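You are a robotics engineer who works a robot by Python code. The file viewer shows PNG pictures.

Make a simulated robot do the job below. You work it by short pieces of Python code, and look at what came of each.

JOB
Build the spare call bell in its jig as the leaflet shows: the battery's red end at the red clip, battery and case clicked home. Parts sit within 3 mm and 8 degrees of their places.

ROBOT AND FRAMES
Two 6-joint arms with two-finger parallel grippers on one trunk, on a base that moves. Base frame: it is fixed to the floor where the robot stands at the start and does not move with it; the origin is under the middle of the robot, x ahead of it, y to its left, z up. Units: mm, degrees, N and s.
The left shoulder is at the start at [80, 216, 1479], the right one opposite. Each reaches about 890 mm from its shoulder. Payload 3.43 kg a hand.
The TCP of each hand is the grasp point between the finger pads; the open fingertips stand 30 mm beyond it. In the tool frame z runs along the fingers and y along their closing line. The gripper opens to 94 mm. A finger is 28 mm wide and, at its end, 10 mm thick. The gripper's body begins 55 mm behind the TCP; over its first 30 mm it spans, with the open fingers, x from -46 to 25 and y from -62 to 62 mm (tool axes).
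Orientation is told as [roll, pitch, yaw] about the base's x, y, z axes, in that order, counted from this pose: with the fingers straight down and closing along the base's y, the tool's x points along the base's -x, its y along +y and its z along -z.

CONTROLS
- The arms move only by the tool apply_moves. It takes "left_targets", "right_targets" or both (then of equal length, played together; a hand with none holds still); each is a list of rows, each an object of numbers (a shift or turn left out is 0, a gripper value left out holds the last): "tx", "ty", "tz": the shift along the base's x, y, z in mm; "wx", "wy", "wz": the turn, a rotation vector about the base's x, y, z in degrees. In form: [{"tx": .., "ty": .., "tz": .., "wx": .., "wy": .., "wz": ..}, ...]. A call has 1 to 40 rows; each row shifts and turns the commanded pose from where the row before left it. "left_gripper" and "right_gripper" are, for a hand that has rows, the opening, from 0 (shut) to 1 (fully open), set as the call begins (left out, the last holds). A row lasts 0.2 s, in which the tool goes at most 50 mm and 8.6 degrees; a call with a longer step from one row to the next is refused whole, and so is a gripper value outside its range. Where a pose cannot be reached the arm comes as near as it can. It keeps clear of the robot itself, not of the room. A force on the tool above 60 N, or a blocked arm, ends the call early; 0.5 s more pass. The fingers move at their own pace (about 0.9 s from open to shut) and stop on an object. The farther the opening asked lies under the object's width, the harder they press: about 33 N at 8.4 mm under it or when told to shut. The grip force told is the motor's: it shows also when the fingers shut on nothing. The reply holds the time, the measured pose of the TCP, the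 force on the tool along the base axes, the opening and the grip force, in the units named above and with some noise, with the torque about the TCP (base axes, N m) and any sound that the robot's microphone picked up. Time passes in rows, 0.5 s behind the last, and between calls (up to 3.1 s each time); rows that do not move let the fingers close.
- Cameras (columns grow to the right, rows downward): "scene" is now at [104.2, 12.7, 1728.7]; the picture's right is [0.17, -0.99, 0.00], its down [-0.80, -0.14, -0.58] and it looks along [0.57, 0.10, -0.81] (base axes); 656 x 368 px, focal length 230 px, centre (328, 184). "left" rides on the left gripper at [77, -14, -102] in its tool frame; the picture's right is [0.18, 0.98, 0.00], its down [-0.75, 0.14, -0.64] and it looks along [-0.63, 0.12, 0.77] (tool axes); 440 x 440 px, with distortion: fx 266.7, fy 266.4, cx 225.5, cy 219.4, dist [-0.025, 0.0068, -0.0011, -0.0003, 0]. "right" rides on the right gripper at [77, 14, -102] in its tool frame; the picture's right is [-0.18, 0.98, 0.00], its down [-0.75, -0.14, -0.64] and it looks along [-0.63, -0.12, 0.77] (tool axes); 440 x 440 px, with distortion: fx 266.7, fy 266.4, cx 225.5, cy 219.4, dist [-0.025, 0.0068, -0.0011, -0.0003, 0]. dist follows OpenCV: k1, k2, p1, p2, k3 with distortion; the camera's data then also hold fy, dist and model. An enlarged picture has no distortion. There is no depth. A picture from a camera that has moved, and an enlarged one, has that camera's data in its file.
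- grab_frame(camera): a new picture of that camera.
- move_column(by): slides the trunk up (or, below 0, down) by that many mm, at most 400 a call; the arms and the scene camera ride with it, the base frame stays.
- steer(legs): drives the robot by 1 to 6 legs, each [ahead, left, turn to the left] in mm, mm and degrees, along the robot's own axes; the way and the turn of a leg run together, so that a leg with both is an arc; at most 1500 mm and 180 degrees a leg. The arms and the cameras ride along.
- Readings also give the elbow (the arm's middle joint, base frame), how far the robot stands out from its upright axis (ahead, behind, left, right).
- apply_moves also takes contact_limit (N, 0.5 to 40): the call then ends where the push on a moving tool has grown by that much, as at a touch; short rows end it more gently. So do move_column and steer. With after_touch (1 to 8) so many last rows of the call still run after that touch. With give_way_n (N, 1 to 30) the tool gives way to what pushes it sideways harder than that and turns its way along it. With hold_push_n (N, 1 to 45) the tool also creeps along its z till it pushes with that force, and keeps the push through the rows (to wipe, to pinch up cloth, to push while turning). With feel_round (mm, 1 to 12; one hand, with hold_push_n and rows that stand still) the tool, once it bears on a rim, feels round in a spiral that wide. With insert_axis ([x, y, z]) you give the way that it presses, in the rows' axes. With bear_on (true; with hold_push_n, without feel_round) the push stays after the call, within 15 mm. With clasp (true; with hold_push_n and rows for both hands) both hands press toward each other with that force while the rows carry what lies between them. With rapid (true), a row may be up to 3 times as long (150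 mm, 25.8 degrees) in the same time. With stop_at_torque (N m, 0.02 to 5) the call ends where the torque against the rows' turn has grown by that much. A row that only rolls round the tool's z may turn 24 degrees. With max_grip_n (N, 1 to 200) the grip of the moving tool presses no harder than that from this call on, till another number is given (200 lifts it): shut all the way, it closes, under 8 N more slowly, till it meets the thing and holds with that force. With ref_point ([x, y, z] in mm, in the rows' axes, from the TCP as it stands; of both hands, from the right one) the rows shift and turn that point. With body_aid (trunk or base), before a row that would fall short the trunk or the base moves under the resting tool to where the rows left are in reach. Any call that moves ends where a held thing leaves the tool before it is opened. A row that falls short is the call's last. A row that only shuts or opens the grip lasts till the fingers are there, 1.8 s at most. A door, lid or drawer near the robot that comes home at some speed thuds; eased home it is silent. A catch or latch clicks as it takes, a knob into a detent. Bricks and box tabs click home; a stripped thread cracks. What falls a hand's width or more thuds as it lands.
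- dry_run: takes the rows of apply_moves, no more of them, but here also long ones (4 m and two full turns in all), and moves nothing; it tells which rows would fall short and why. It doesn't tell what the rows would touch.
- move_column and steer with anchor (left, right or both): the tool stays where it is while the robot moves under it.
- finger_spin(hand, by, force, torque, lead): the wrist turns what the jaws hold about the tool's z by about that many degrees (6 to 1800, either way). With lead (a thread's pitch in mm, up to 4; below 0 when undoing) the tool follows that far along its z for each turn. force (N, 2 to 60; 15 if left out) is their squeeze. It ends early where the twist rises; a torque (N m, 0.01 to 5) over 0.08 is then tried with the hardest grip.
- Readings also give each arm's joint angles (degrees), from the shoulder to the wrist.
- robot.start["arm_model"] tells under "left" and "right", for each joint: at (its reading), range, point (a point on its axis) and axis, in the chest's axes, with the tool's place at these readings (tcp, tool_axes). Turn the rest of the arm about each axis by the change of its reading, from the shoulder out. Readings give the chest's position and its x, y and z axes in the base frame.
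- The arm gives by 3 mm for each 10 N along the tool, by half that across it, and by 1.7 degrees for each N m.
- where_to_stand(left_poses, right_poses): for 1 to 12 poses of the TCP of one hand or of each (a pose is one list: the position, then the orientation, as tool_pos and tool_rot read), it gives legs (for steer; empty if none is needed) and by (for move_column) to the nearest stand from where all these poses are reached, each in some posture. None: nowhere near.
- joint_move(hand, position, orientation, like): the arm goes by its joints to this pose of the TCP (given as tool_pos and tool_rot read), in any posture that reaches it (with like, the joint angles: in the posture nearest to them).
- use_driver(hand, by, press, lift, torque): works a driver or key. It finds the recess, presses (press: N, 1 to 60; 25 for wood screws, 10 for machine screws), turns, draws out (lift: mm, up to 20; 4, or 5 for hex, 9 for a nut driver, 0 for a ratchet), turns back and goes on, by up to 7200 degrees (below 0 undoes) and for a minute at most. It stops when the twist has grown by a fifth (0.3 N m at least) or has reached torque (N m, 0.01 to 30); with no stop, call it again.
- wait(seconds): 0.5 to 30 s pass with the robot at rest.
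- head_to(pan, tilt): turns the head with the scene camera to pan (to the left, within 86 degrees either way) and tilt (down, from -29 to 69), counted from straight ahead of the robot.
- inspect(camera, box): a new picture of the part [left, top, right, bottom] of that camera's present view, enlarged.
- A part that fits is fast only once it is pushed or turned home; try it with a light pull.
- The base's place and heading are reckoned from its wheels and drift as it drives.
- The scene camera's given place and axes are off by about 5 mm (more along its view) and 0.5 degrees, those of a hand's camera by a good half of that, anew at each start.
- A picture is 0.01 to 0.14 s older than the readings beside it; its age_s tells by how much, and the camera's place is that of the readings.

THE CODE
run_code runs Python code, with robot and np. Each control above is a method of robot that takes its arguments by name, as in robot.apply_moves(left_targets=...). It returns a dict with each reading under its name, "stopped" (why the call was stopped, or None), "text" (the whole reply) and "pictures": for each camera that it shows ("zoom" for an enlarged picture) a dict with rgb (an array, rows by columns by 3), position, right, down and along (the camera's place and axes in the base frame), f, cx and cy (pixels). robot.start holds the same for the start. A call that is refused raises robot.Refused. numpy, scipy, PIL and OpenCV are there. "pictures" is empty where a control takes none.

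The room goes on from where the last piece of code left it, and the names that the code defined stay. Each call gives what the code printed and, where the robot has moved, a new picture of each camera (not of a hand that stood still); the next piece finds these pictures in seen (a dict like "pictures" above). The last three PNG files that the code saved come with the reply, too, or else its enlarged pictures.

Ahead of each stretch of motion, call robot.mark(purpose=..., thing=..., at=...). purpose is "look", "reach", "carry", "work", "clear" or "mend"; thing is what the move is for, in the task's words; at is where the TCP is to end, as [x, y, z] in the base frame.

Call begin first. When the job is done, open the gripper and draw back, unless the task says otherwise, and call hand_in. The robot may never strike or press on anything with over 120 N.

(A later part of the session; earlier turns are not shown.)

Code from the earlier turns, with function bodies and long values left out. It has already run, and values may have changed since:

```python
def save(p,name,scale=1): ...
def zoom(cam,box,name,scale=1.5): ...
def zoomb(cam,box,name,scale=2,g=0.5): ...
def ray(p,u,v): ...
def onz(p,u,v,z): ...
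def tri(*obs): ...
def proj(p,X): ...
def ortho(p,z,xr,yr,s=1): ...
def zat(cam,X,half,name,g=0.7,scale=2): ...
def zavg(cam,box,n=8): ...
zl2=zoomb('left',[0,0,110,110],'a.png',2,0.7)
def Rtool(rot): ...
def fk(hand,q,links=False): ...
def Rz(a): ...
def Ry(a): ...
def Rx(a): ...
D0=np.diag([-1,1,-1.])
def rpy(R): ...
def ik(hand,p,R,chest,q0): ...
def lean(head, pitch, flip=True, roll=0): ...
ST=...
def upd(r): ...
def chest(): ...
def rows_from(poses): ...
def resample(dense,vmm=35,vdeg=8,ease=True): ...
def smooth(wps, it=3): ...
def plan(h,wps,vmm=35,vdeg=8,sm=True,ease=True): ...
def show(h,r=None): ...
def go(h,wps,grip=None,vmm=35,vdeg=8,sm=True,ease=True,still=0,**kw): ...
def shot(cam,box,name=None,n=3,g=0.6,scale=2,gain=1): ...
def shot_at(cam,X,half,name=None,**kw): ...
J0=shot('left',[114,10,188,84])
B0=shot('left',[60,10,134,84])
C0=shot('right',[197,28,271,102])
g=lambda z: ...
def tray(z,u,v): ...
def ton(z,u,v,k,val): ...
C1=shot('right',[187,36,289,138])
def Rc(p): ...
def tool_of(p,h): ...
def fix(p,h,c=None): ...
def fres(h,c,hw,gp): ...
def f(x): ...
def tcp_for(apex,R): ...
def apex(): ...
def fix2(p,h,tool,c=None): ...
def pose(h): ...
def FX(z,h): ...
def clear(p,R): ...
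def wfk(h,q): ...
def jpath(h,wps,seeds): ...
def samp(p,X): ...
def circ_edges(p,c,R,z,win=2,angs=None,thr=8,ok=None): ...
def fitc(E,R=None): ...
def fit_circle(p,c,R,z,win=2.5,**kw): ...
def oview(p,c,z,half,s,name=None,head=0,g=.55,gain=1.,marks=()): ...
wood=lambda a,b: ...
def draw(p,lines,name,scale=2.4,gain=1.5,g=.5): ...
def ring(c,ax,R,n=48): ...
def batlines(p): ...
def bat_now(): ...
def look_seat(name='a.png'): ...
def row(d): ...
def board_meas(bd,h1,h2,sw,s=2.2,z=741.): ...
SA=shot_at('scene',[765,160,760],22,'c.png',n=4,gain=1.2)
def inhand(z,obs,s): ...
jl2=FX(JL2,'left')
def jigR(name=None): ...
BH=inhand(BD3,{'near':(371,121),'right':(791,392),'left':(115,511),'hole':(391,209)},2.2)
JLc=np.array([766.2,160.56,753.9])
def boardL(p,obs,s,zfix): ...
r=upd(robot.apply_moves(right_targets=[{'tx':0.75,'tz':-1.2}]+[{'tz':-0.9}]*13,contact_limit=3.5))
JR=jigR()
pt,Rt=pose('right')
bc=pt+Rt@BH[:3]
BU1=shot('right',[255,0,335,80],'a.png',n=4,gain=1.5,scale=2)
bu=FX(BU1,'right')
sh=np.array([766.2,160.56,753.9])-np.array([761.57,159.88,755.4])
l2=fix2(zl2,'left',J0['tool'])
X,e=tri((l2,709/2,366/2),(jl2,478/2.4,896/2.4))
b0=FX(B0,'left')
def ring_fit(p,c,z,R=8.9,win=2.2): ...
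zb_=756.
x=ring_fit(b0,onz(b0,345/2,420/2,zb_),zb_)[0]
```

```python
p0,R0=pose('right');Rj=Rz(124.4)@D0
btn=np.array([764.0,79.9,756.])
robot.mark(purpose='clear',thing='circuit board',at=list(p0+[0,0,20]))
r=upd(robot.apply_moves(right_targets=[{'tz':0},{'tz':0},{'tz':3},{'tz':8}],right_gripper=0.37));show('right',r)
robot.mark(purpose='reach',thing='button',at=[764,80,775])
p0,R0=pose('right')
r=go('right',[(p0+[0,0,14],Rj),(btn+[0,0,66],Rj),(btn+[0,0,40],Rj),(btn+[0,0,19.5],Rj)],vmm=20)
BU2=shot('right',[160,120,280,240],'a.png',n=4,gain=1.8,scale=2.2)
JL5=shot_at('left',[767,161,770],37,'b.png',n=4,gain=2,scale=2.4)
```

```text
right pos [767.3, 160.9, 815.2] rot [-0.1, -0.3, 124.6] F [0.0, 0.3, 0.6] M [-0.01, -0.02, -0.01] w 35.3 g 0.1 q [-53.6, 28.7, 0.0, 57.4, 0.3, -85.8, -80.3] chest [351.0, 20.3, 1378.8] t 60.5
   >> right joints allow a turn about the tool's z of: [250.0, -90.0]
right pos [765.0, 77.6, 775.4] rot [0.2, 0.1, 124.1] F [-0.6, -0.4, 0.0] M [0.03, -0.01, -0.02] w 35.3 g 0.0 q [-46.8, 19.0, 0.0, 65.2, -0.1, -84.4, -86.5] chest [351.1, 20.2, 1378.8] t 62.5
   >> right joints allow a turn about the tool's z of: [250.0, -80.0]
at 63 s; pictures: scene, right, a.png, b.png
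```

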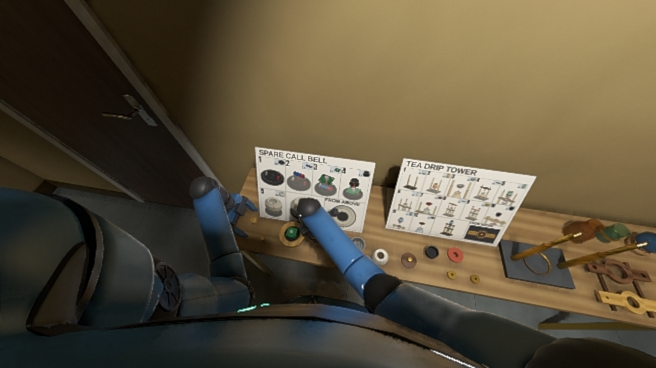

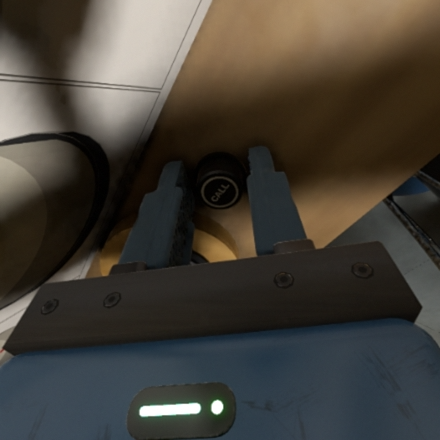

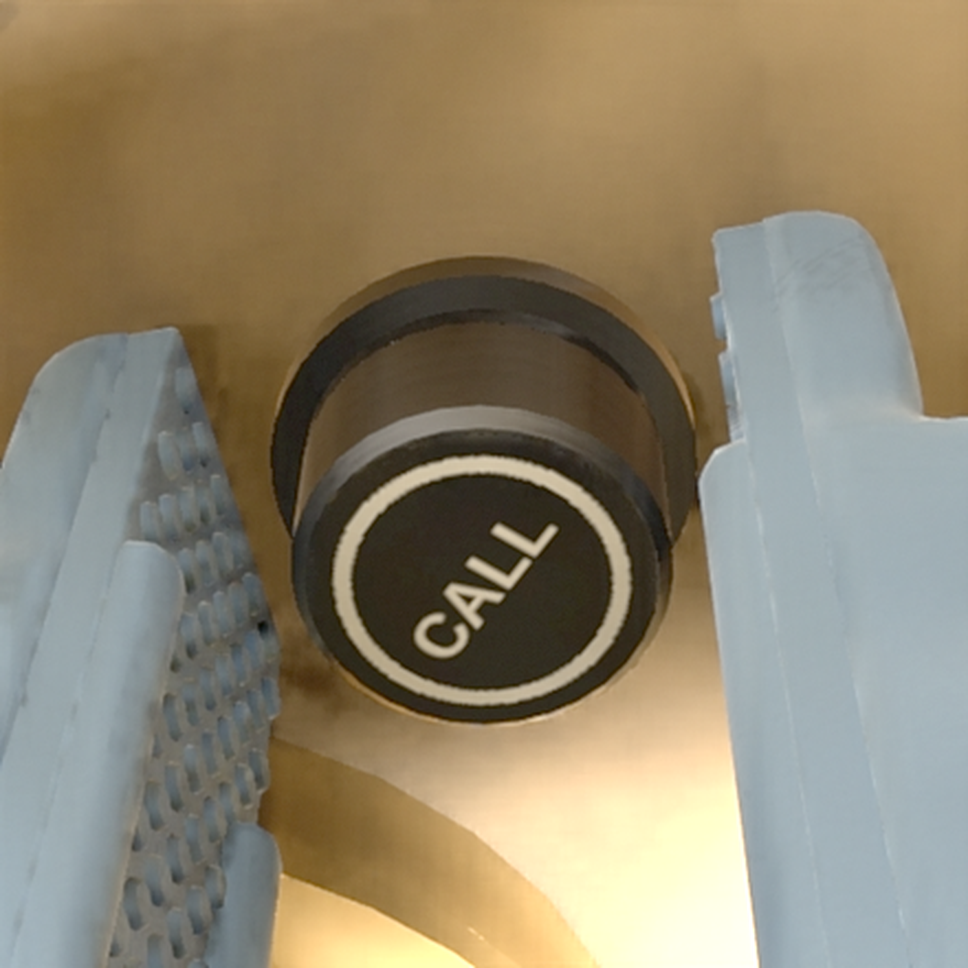

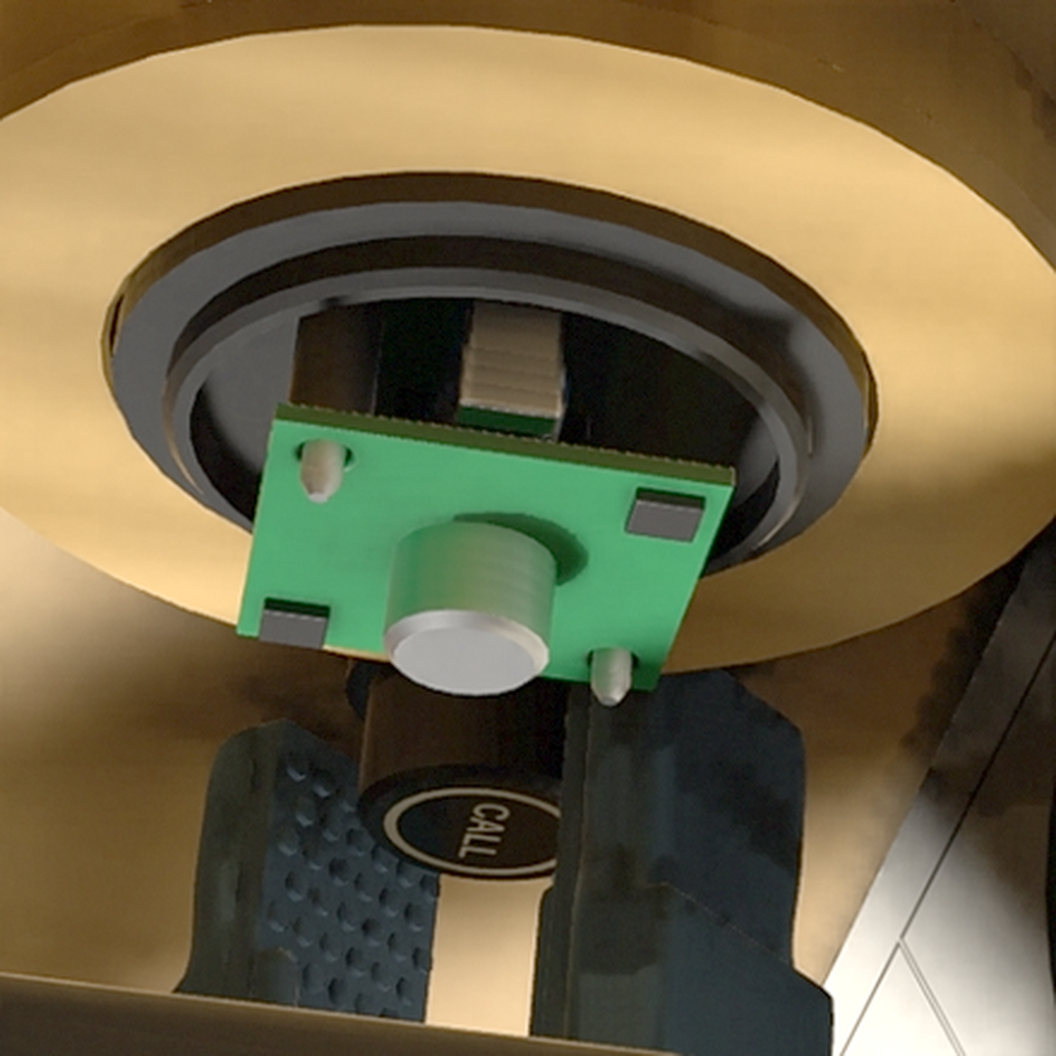

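```python
def btn_in(z_):
    p=FX(z_,'right');pt,Rt=p['tool'];z=pt[2]-19.5;c=pt[:2]+(Rt@BI)[:2]
    for _ in range(2):
        x,e,n=ring_fit(p,c,z,9.43);k=9.43/x[2];z=p['position'][2]-(p['position'][2]-z)*k;c=p['position'][:2]+(x[:2]-p['position'][:2])*k
    o=Rt.T@(np.r_[c,z]-pt);print('button top in hand',o,e,n);return o
BI=np.array([-1.,0,19.5]);BI=btn_in(BU2)
d=pose('right')[1]@np.array([BI[0],BI[1],0])
if np.linalg.norm(d)<1.2: d*=0
r=upd(robot.apply_moves(right_targets=[row(d),{'tz':0},{'tz':0}],right_gripper=0));show('right',r)
BU3=shot('right',[160,120,280,240],n=3);BI=np.array([0,0,19.5]) if d.any() else BI;BI=btn_in(BU3)
if 22<ST['right_gripper_width']<27:
    p0,R0=pose('right')
    SW=np.array([767.6,161.2,755.2+24.8])   # top of the switch
    tgt=SW+[0,0,18+4]-Rj@BI
    robot.mark(purpose='carry',thing='button',at=list(tgt-[0,0,10]))
    r=go('right',[(p0+[0,0,60],Rj),(tgt+[0,0,14],Rj),(tgt,Rj)],vmm=22,still=1)
    BU4=shot('right',[160,105,280,225],'a.png',n=4,gain=1.8,scale=2.2);BI=btn_in(BU4)
    JR=jigR();pt,Rt=pose('right');print('button top - jig',pt+Rt@BI-JR)
    JL6=shot_at('left',[767,161,776],37,'b.png',n=4,gain=2,scale=2.4)
```

```text
button top in hand [-2.71 -0.42 17.72] 0.013 120
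right pos [762.8, 80.2, 775.9] rot [0.2, 0.1, 124.1] F [-0.8, 0.5, -0.5] M [-0.03, 0.01, -0.01] w 24.6 g 18.0 q [-47.1, 19.2, 0.0, 65.1, -0.1, -84.5, -86.2] chest [351.2, 20.4, 1378.9] t 63.4
   >> left_mean force: [-0.23, 0.15, -0.24]
   >> right_mean force: [0.27, -0.18, -0.18]
   >> right joints allow a turn about the tool's z of: [250.0, -80.0]
button top in hand [-0.11 -0.03 18.33] 0.019 102
right pos [768.6, 161.5, 819.1] rot [-0.1, -0.2, 124.6] F [-0.2, 0.3, 0.2] M [0.0, 0.01, -0.03] w 24.3 g 17.4 q [-53.8, 28.8, 0.0, 57.8, 0.2, -86.4, -80.1] chest [351.1, 20.3, 1378.8] t 65.7
   >> right joints allow a turn about the tool's z of: [250.0, -90.0]
button top in hand [ 0.08  0.03 18.02] 0.019 100
jig by right cam [767.25 161.68  50.  ] 755.7710213237458 0.082 141
button top - jig [ 1.35 -0.2  45.31]
at 66 s; pictures: scene, right, a.png, b.png
```

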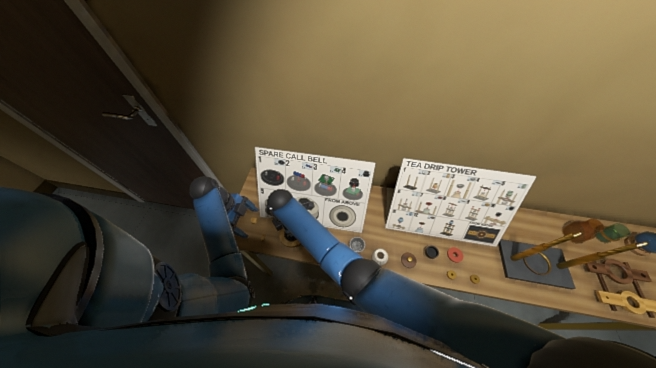

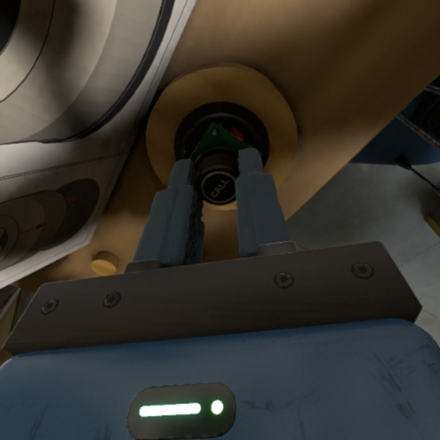

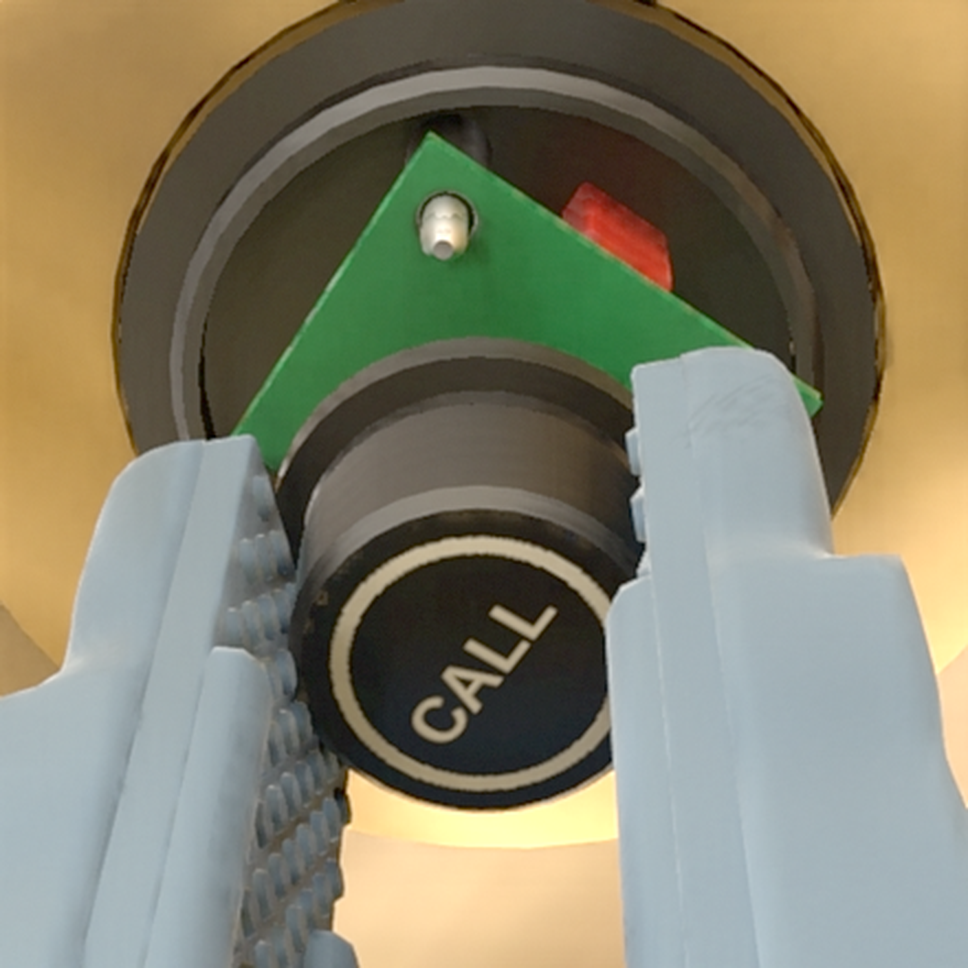

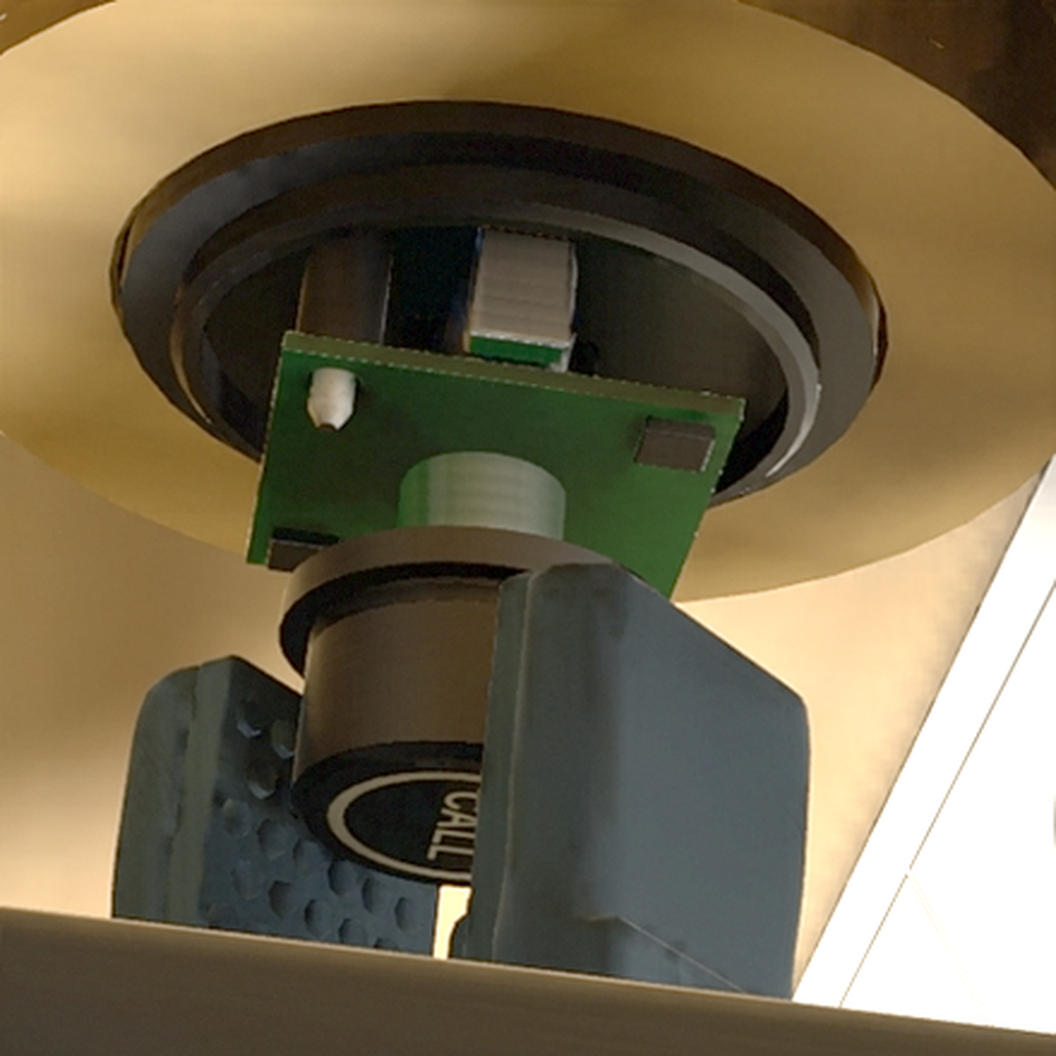

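```python
BX=inhand(BU4,{'near':(430,138),'right':(822,404),'hole':(447,217)},2.2)
pt,Rt=pose('right');p=FX(BU4,'right')
A=onz(p,430/2.2,138/2.2,JR[2]+15.8);B=onz(p,822/2.2,404/2.2,JR[2]+15.8)
cb=((A+Rz(124.35)@[24.96,0,0])+(B-Rz(124.35)@[0,24.96,0]))/2
print('board centre - jig',cb-JR,pt+Rt@BX[:3]-JR)
p6=FX(JL6,'left');print('left: flange',fit_circle(p6,JLc+[1.3,0,0],15.5,JLc[2]+27.3,win=2,angs=np.arange(70,170,2))[0]-np.r_[JLc[:2],0])
d=np.r_[(JR[:2]+(cb-JR)[:2]*.5+np.array([.3,-.7])*.5)-(pt+Rt@BI)[:2],-0.8];print(d)
r=upd(robot.apply_moves(right_targets=[row(d)]+[{'tz':-0.9}]*15,contact_limit=3.5));show('right',r)
BU5=shot('right',[160,105,280,225],'a.png',n=4,gain=1.8,scale=2.2);BI=btn_in(BU5)
JR=jigR();pt,Rt=pose('right');print('button top - jig',pt+Rt@BI-JR)
JL7=shot_at('left',[767,161,776],37,'b.png',n=4,gain=2,scale=2.4)
```

```text
board in hand [ 0.64  1.14 46.3   0.42] [ 0.12 -1.12 -0.17 -0.19  0.04  1.32]
board centre - jig [ 0.41 -0.7  15.8 ] [ 0.75 -1.18 17.03]
left: flange [ 1.14  0.23 15.33]
[-1.  -0.5 -0.8]
right pos [768.6, 161.3, 811.2] rot [-0.1, -0.2, 124.6] F [0.7, -0.9, 1.4] M [0.0, 0.01, 0.01] w 24.3 g 17.8 q [-53.8, 29.1, 0.0, 56.0, 0.1, -84.8, -80.0] chest [351.0, 20.4, 1378.8] t 68.7
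   >> right joints allow a turn about the tool's z of: [250.0, -90.0]
   >> stopped in row 13 (right hand): the force on the tool changed by as much as was asked; the commanded pose now lies on the row's line, as far along as the tool got
   STOP stopped in row 13 (right hand): the force on the tool changed by as much as was asked; the commanded pose now lies on the row's line, as far along as the tool got
button top in hand [ 0.07  0.03 18.03] 0.019 99
jig by right cam [768.06 161.04  50.  ] 755.6075528988382 0.078 141
button top - jig [ 0.54  0.26 37.56]
at 69 s; pictures: scene, right, a.png, b.png
```

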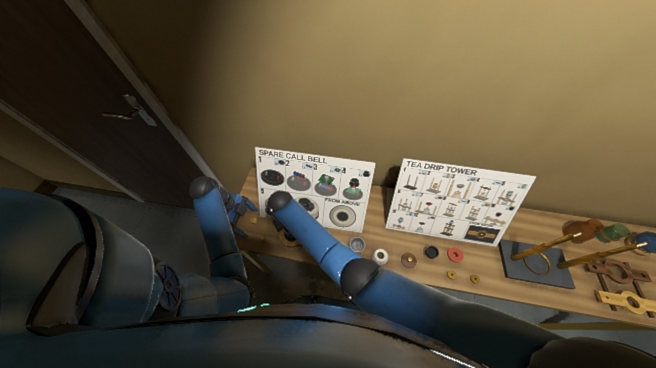

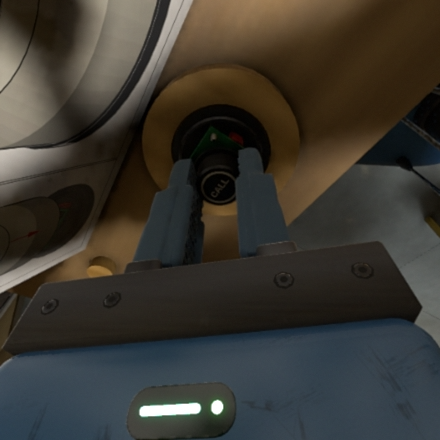

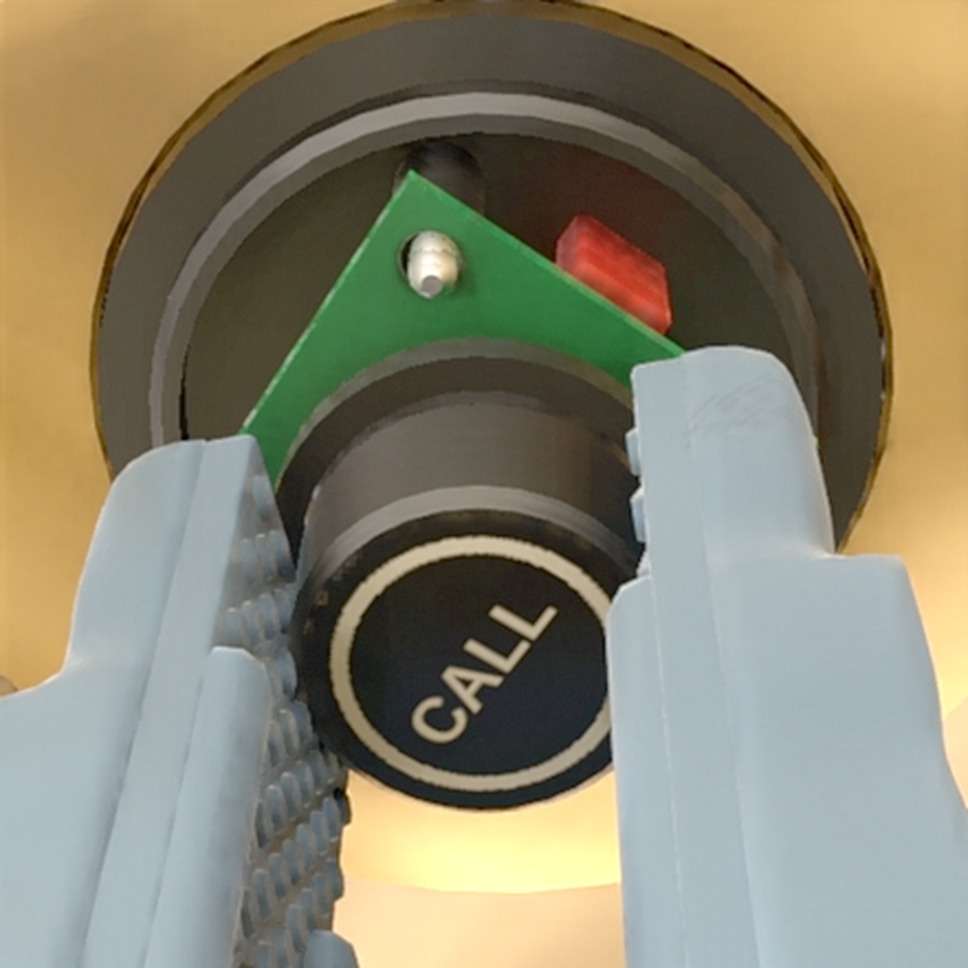

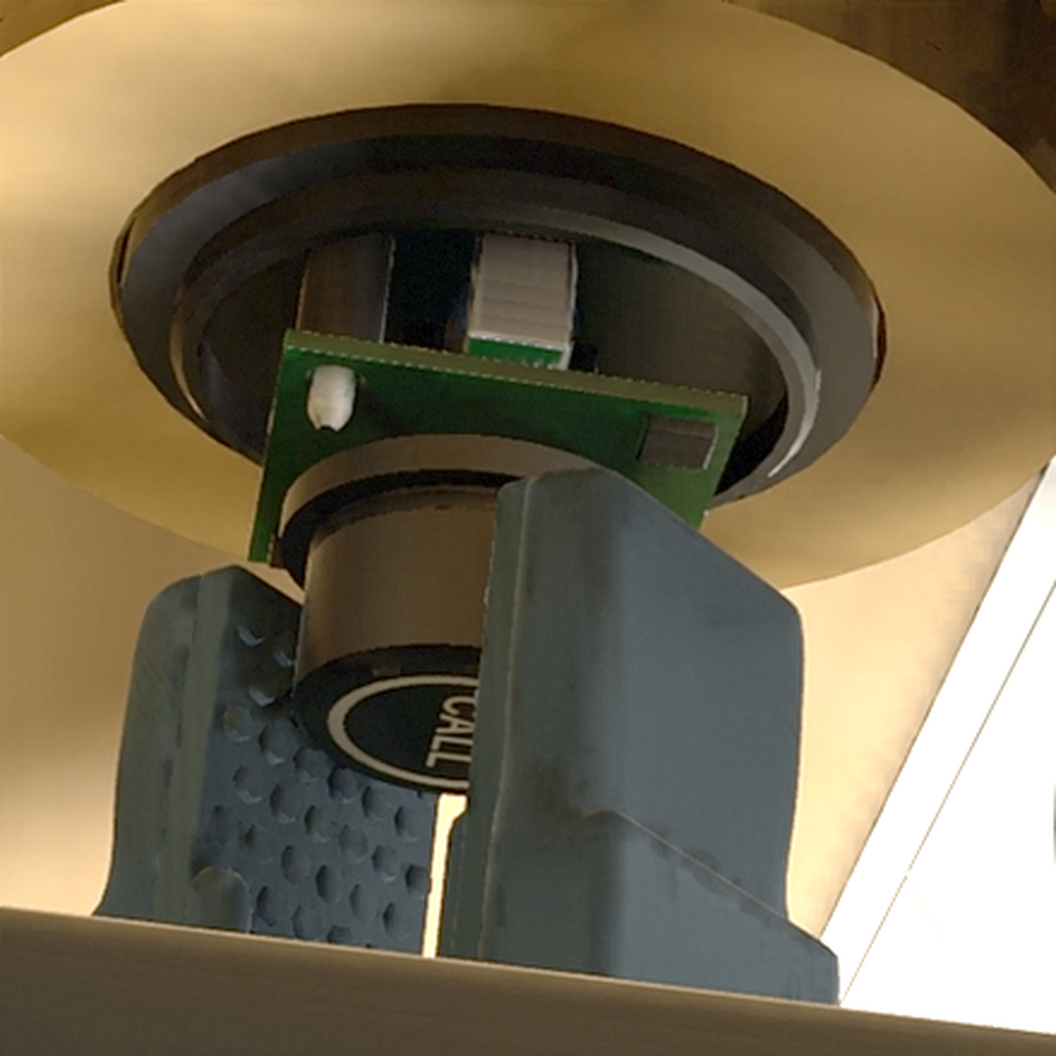

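```python
c0=FX(C0,'right');c1_=FX(C1,'right')
for z in(764,767,770):
    a=fit_circle(c0,onz(c0,443/2,495/2,z),13.5,z,win=1.5,angs=np.r_[100:260:2]);b=fit_circle(c1_,a[0],13.5,z,win=3,angs=np.r_[100:260:2]);print(z,a,b)
oview(c1_,b[0],767,40,11,'a.png',gain=2,marks=[13.5,21.3,30])
SC=shot_at('scene',[686,-175,755],25,'b.png',n=3)
SL=shot_at('scene',[845,140,810],36,'c.png',n=3)
print('scene jig',fit_circle(SA,[763,160],50,755,win=3))
```

```text
764 (array([ 682.03, -173.4 ,   13.92]), 0.004, 80) (array([ 683.32, -173.65,   14.03]), 0.005, 80)
767 (array([ 681.48, -173.32,   13.79]), 0.005, 80) (array([ 682.48, -173.52,   13.81]), 0.009, 80)
770 (array([ 680.91, -173.24,   13.65]), 0.003, 80) (array([ 681.66, -173.39,   13.61]), 0.007, 80)
scene jig (array([762.68, 160.74,  50.17]), 0.072, 151)
at 69 s; pictures: a.png, b.png, c.png
```

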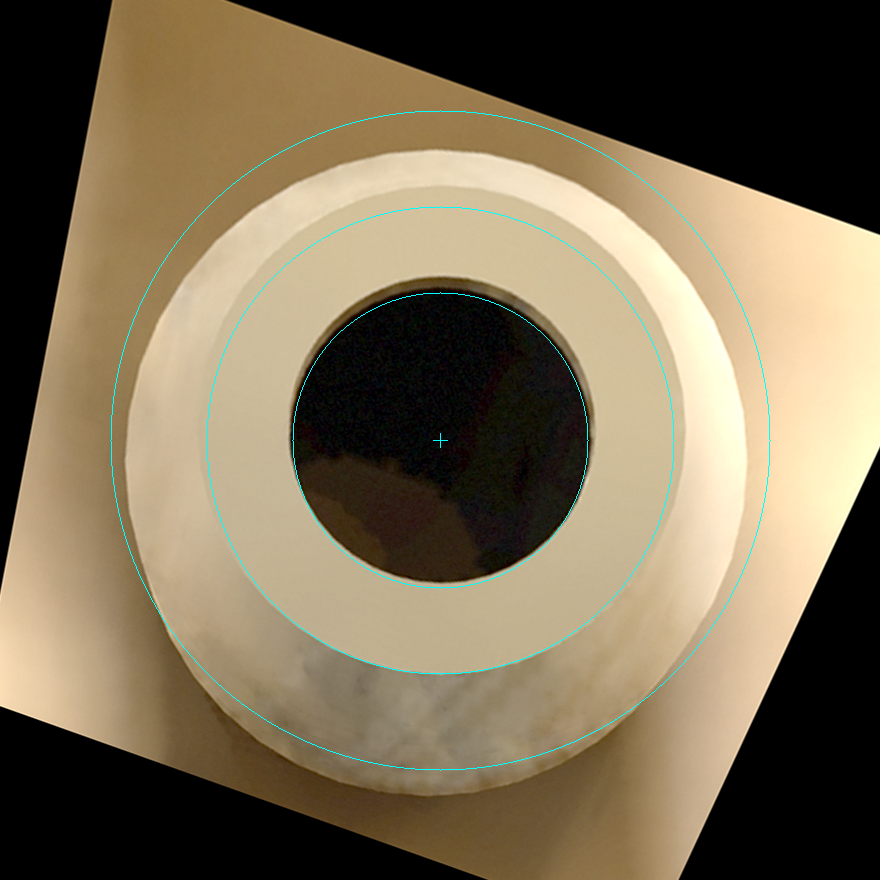

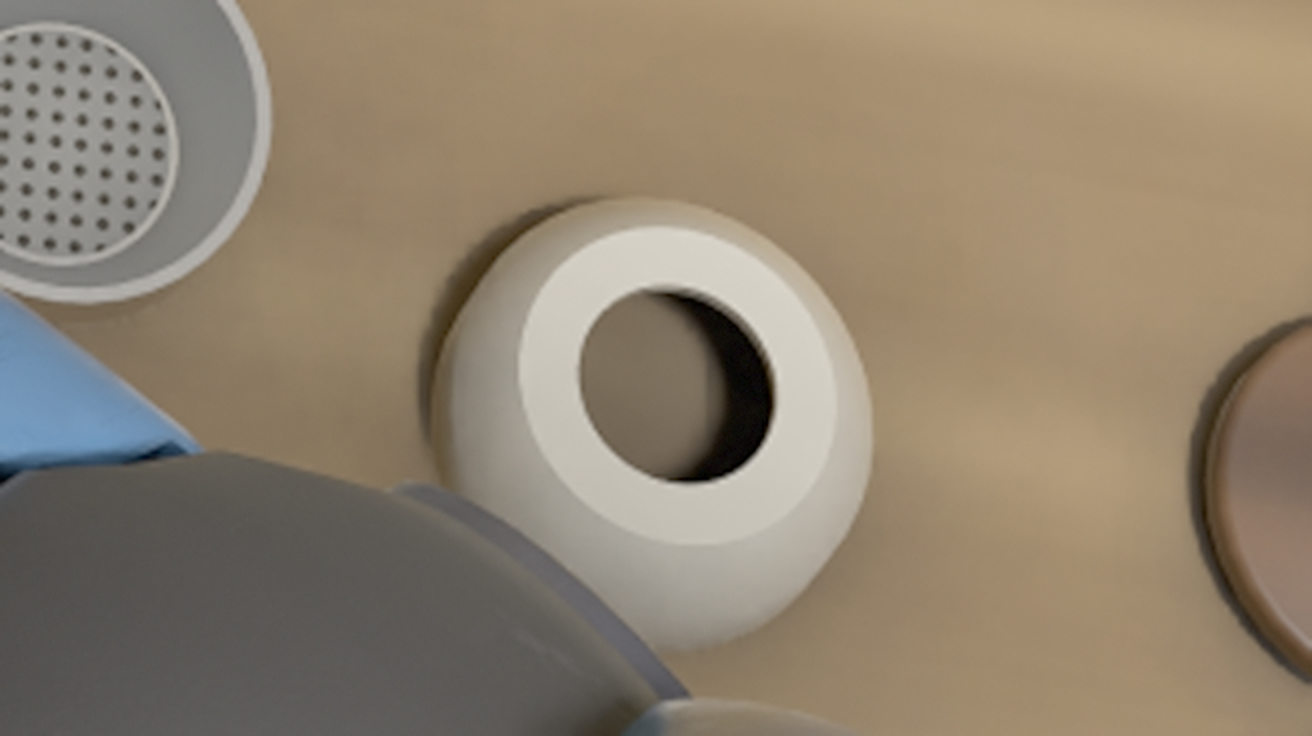

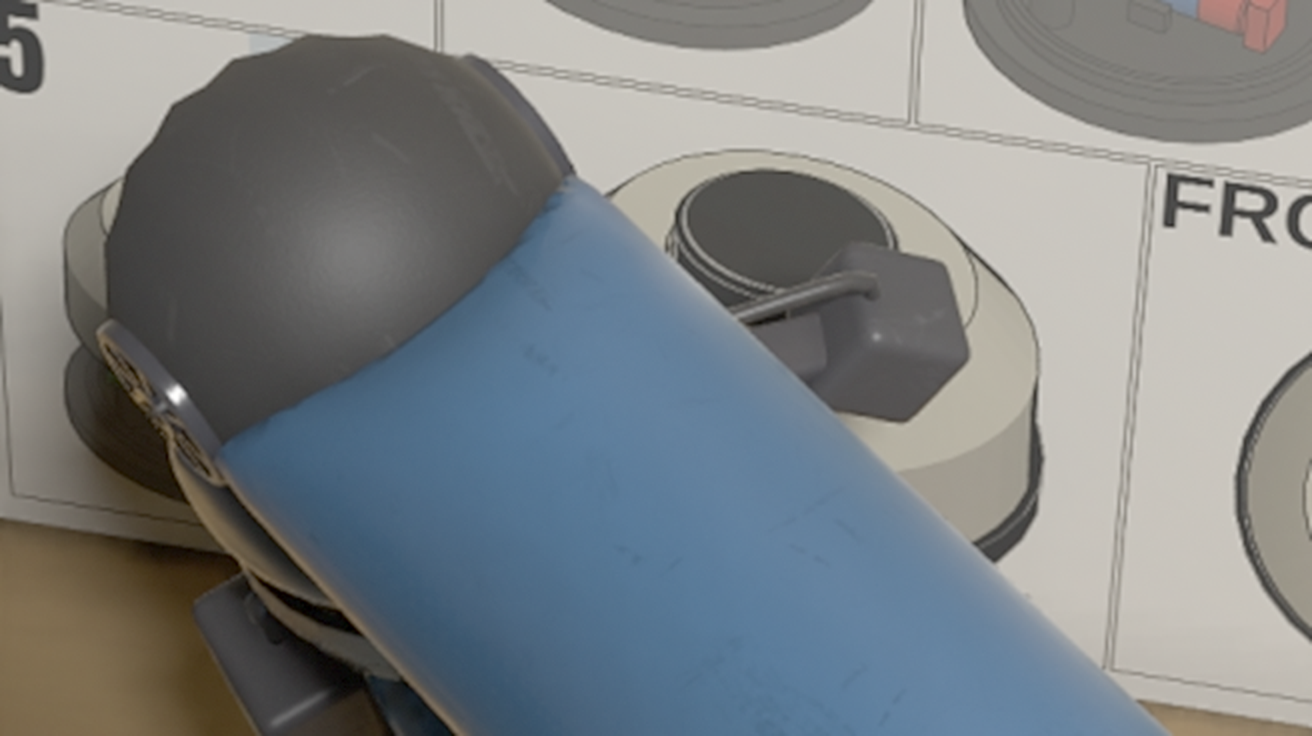

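```python
x=fit_circle(SC,onz(SC,678/2,385/2,768),13.8,768,win=2);print(x)
cs=np.array([x[0][0]+4.7,x[0][1]+.6,768.]);print(cs)
cs[:2]=(cs[:2]+[687.6,-172.3])/2
p0,R0=pose('right')
robot.mark(purpose='clear',thing='button',at=list(p0+[0,0,25]))
r=upd(robot.apply_moves(right_targets=[{'tz':0},{'tz':0},{'tz':3},{'tz':9}],right_gripper=0.82));show('right',r)
robot.mark(purpose='reach',thing='case',at=[cs[0],cs[1],774])
p0,R0=pose('right')
r=go('right',[(p0+[0,0,22],Rj),(p0+[-15,-50,26],Rj),([cs[0]+12,cs[1]+50,842],Rj),([cs[0],cs[1],832],Rj),([cs[0],cs[1],800],Rj),([cs[0],cs[1],775],Rj)],vmm=32,still=1)
CS1=shot('right',[125,105,315,295],'a.png',n=4,gain=1.3,scale=2.4)
JL8=shot_at('left',[767,161,776],37,'b.png',n=4,gain=1.6,scale=2.4)
```

```text
(array([ 680.29, -174.78,   13.67]), 0.07, 180)
[ 684.99 -174.18  768.  ]
right pos [765.4, 161.9, 821.4] rot [-0.3, 0.0, 124.6] F [0.3, -0.5, -0.7] M [-0.03, -0.01, 0.01] w 77.1 g 0.0 q [-54.0, 28.2, 0.0, 59.4, -0.1, -87.3, -79.9] chest [351.1, 20.3, 1378.8] t 70.6
   >> right joints allow a turn about the tool's z of: [250.0, -90.0]
right pos [689.9, -174.1, 777.2] rot [0.2, 0.1, 124.1] F [-0.5, -0.5, -0.1] M [-0.02, 0.01, -0.02] w 77.1 g 0.1 q [-15.3, -9.4, 0.0, 99.8, -0.2, -90.6, -118.0] chest [351.1, 20.3, 1378.9] t 73.8
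   >> right joints allow a turn about the tool's z of: [290.0, -50.0]
at 74 s; pictures: scene, right, a.png, b.png
```

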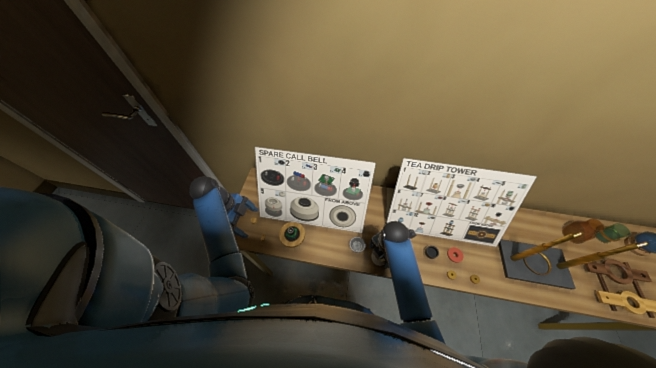

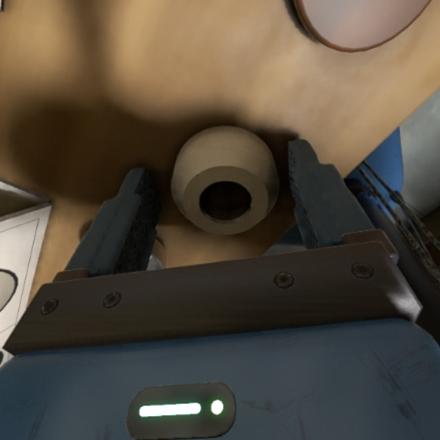

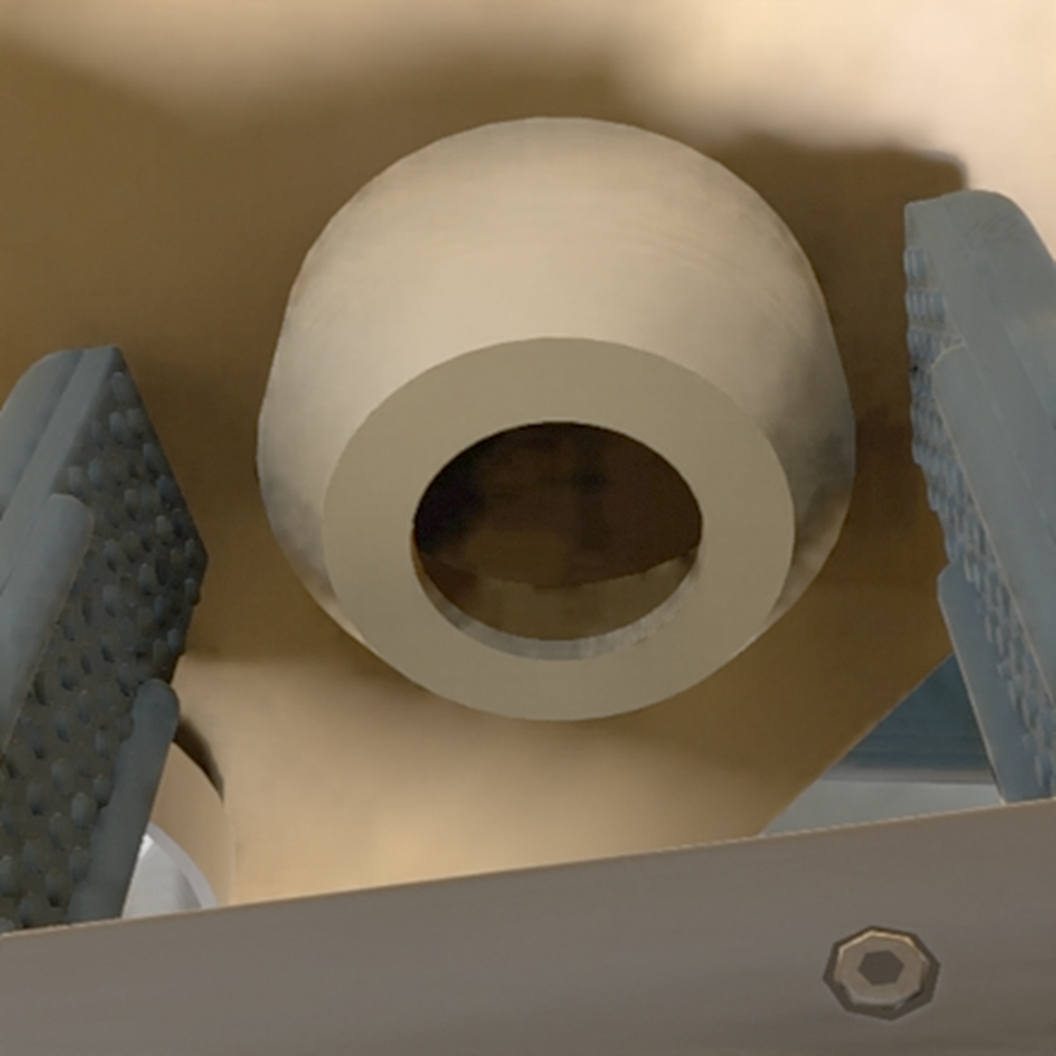

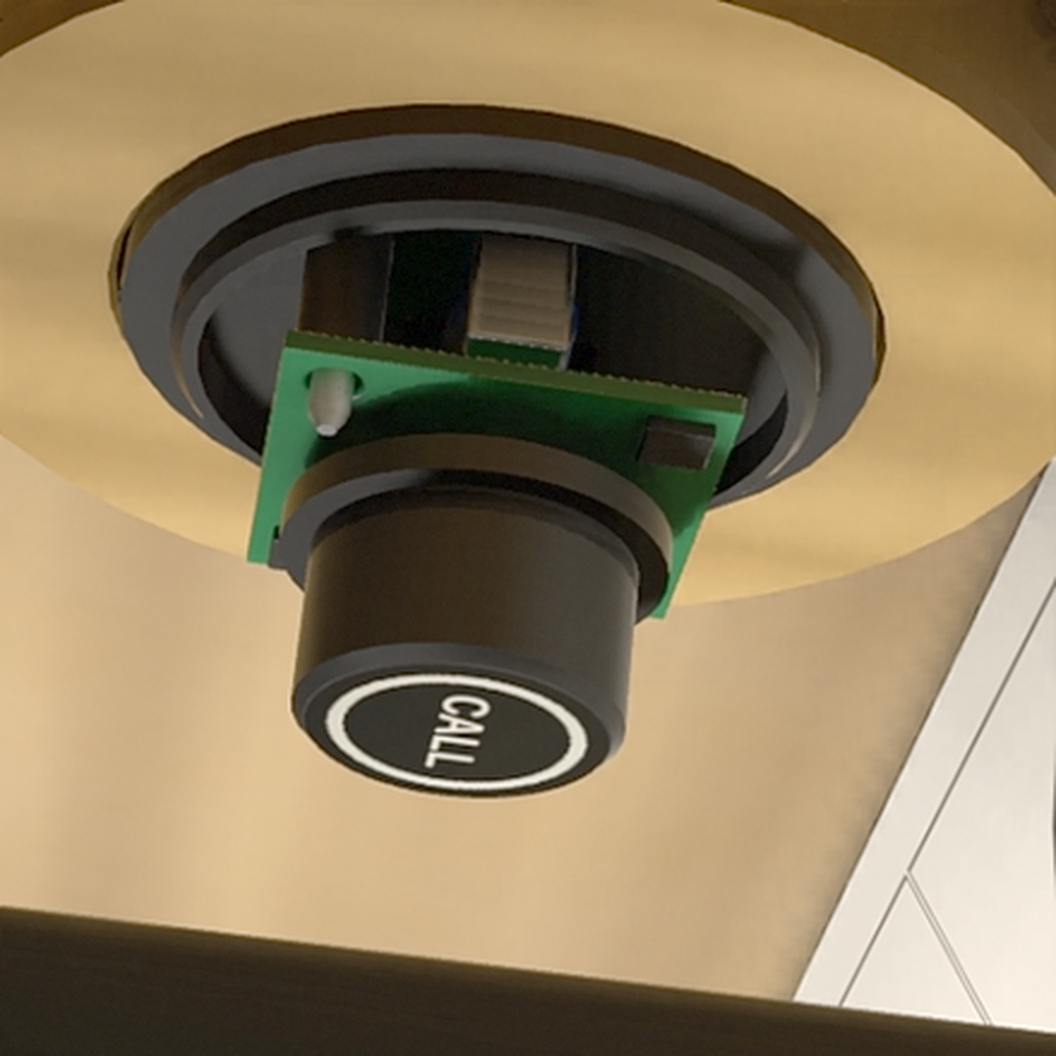

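```python
p=FX(CS1,'right');pt,Rt=p['tool']
for z in(768,770,772):
    c=onz(p,558/2.4,545/2.4,z)
    h=fit_circle(p,c,13.75,z,win=1.5,angs=np.arange(-55-75,-55+75,2));t=fit_circle(p,h[0],22,z,win=1.5,thr=4)
    print(z,h,t)
z=770;t=fit_circle(p,onz(p,558/2.4,545/2.4,z),22,z,win=1.5,thr=4)
for H in(28,29,30,31,32): print(H,fit_circle(p,t[0],30,z-H,win=2,angs=np.arange(-55-65,-55+75,2),thr=4)[0]-np.r_[t[0][:2],0])
for H in(8,10,12): print('shoulder',H,fit_circle(p,t[0],30,z-H,win=2,angs=np.r_[30:70:2,195:235:2],thr=4)[0]-np.r_[t[0][:2],0])
```

```text
768 (array([ 685.5 , -171.79,   13.81]), 0.009, 75) (array([ 685.45, -171.73,   22.19]), 0.039, 180)
770 (array([ 686.11, -173.14,   13.56]), 0.009, 75) (array([ 686.06, -173.08,   21.79]), 0.038, 180)
772 (array([ 686.72, -174.49,   13.32]), 0.01, 75) (array([ 686.67, -174.43,   21.39]), 0.038, 180)
28 [ 0.11 -0.39 29.4 ]
29 [-0.13  0.14 29.61]
30 [-0.38  0.67 29.83]
31 [-0.62  1.21 30.04]
32 [-0.86  1.75 30.26]
shoulder 8 [ 0.78 -1.81 28.51]
shoulder 10 [ 0.21 -0.55 28.98]
shoulder 12 [-0.34  0.65 29.48]
at 74 s; pictures: none, as the robot has not moved
```

```python
def case_in(z_,guess):
    p=FX(z_,'right');pt,Rt=p['tool'];X=pt+Rt@guess;c=X[:2];z=X[2]
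    for w_ in(2.5,1.2):
        x,e,n=fit_circle(p,c,22.09,z,win=w_,thr=3);k=22.09/x[2];z=p['position'][2]-(p['position'][2]-z)*k;c=p['position'][:2]+(x[:2]-p['position'][:2])*k
    h=fit_circle(p,c,13.75,z,win=1.2,angs=np.arange(-130,20,2))
    o=Rt.T@(np.r_[c,z]-pt);print('case top in hand',o,e,n,'hole',h[0]-np.r_[c,0]);return o
d=np.array([685.6,-172.1,774.3])-pt;print(d)
r=upd(robot.apply_moves(right_targets=[row(d)]));show('right',r)
r=upd(robot.apply_moves(right_targets=[{'tz':0}],right_gripper=0.4,max_grip_n=200));show('right',r)
CS2=shot('right',[150,115,290,255],n=3);CI=case_in(CS2,np.array([0,0,5.8]))
if 55<ST['right_gripper_width']<61:
    p0,R0=pose('right')
    tgt=np.array([767.8,161.0,755.6+37.6+3+29])-Rj@CI
    robot.mark(purpose='carry',thing='case',at=list(tgt-[0,0,38]))
    r=go('right',[(p0+[0,0,62],Rj),(p0+[15,60,72],Rj),(tgt+[0,0,18],Rj),(tgt,Rj)],vmm=30,still=1)
    CS3=shot('right',[150,115,290,255],n=4);CI=case_in(CS3,CI)
    shot('right',[120,55,320,255],'a.png',n=3,gain=1.4,scale=2.2)
    JL9=shot_at('left',[767,161,785],50,'b.png',n=4,gain=1.6,scale=2.4)
```

```text
[-4.3  2.  -2.9]
right pos [685.0, -171.6, 772.4] rot [0.2, 0.2, 124.1] F [0.4, 0.5, -0.5] M [-0.01, -0.01, 0.03] w 77.1 g 0.1 q [-16.1, -9.9, 0.0, 99.8, -0.3, -90.0, -117.2] chest [351.2, 20.4, 1378.8] t 74.3
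   >> right joints allow a turn about the tool's z of: [290.0, -50.0]
right pos [685.0, -171.5, 772.3] rot [0.2, 0.2, 124.1] F [0.1, -0.1, 0.2] M [-0.02, 0.01, 0.01] w 58.4 g 33.0 q [-16.1, -9.9, 0.0, 99.8, -0.3, -89.9, -117.2] chest [351.1, 20.3, 1378.8] t 75.1
   >> left_mean force: [0.01, -0.26, 0.04]
   >> right_mean force: [-0.23, 0.26, -0.28]
   >> right joints allow a turn about the tool's z of: [290.0, -50.0]
case top in hand [ 1.17 -0.07  4.83] 0.04 179 hole [ 0.06 -0.06 13.79]
right pos [766.7, 160.4, 831.2] rot [0.0, -0.3, 124.6] F [-0.7, 0.2, -0.7] M [0.0, -0.01, 0.01] w 58.4 g 33.7 q [-53.8, 28.1, 0.0, 61.2, 0.2, -89.2, -80.0] chest [351.0, 20.2, 1378.8] t 78.8
   >> right joints allow a turn about the tool's z of: [250.0, -90.0]
case top in hand [ 1.39 -0.01  4.5 ] 0.077 180 hole [ 0.05 -0.05 13.87]
at 79 s; pictures: scene, right, a.png, b.png
```

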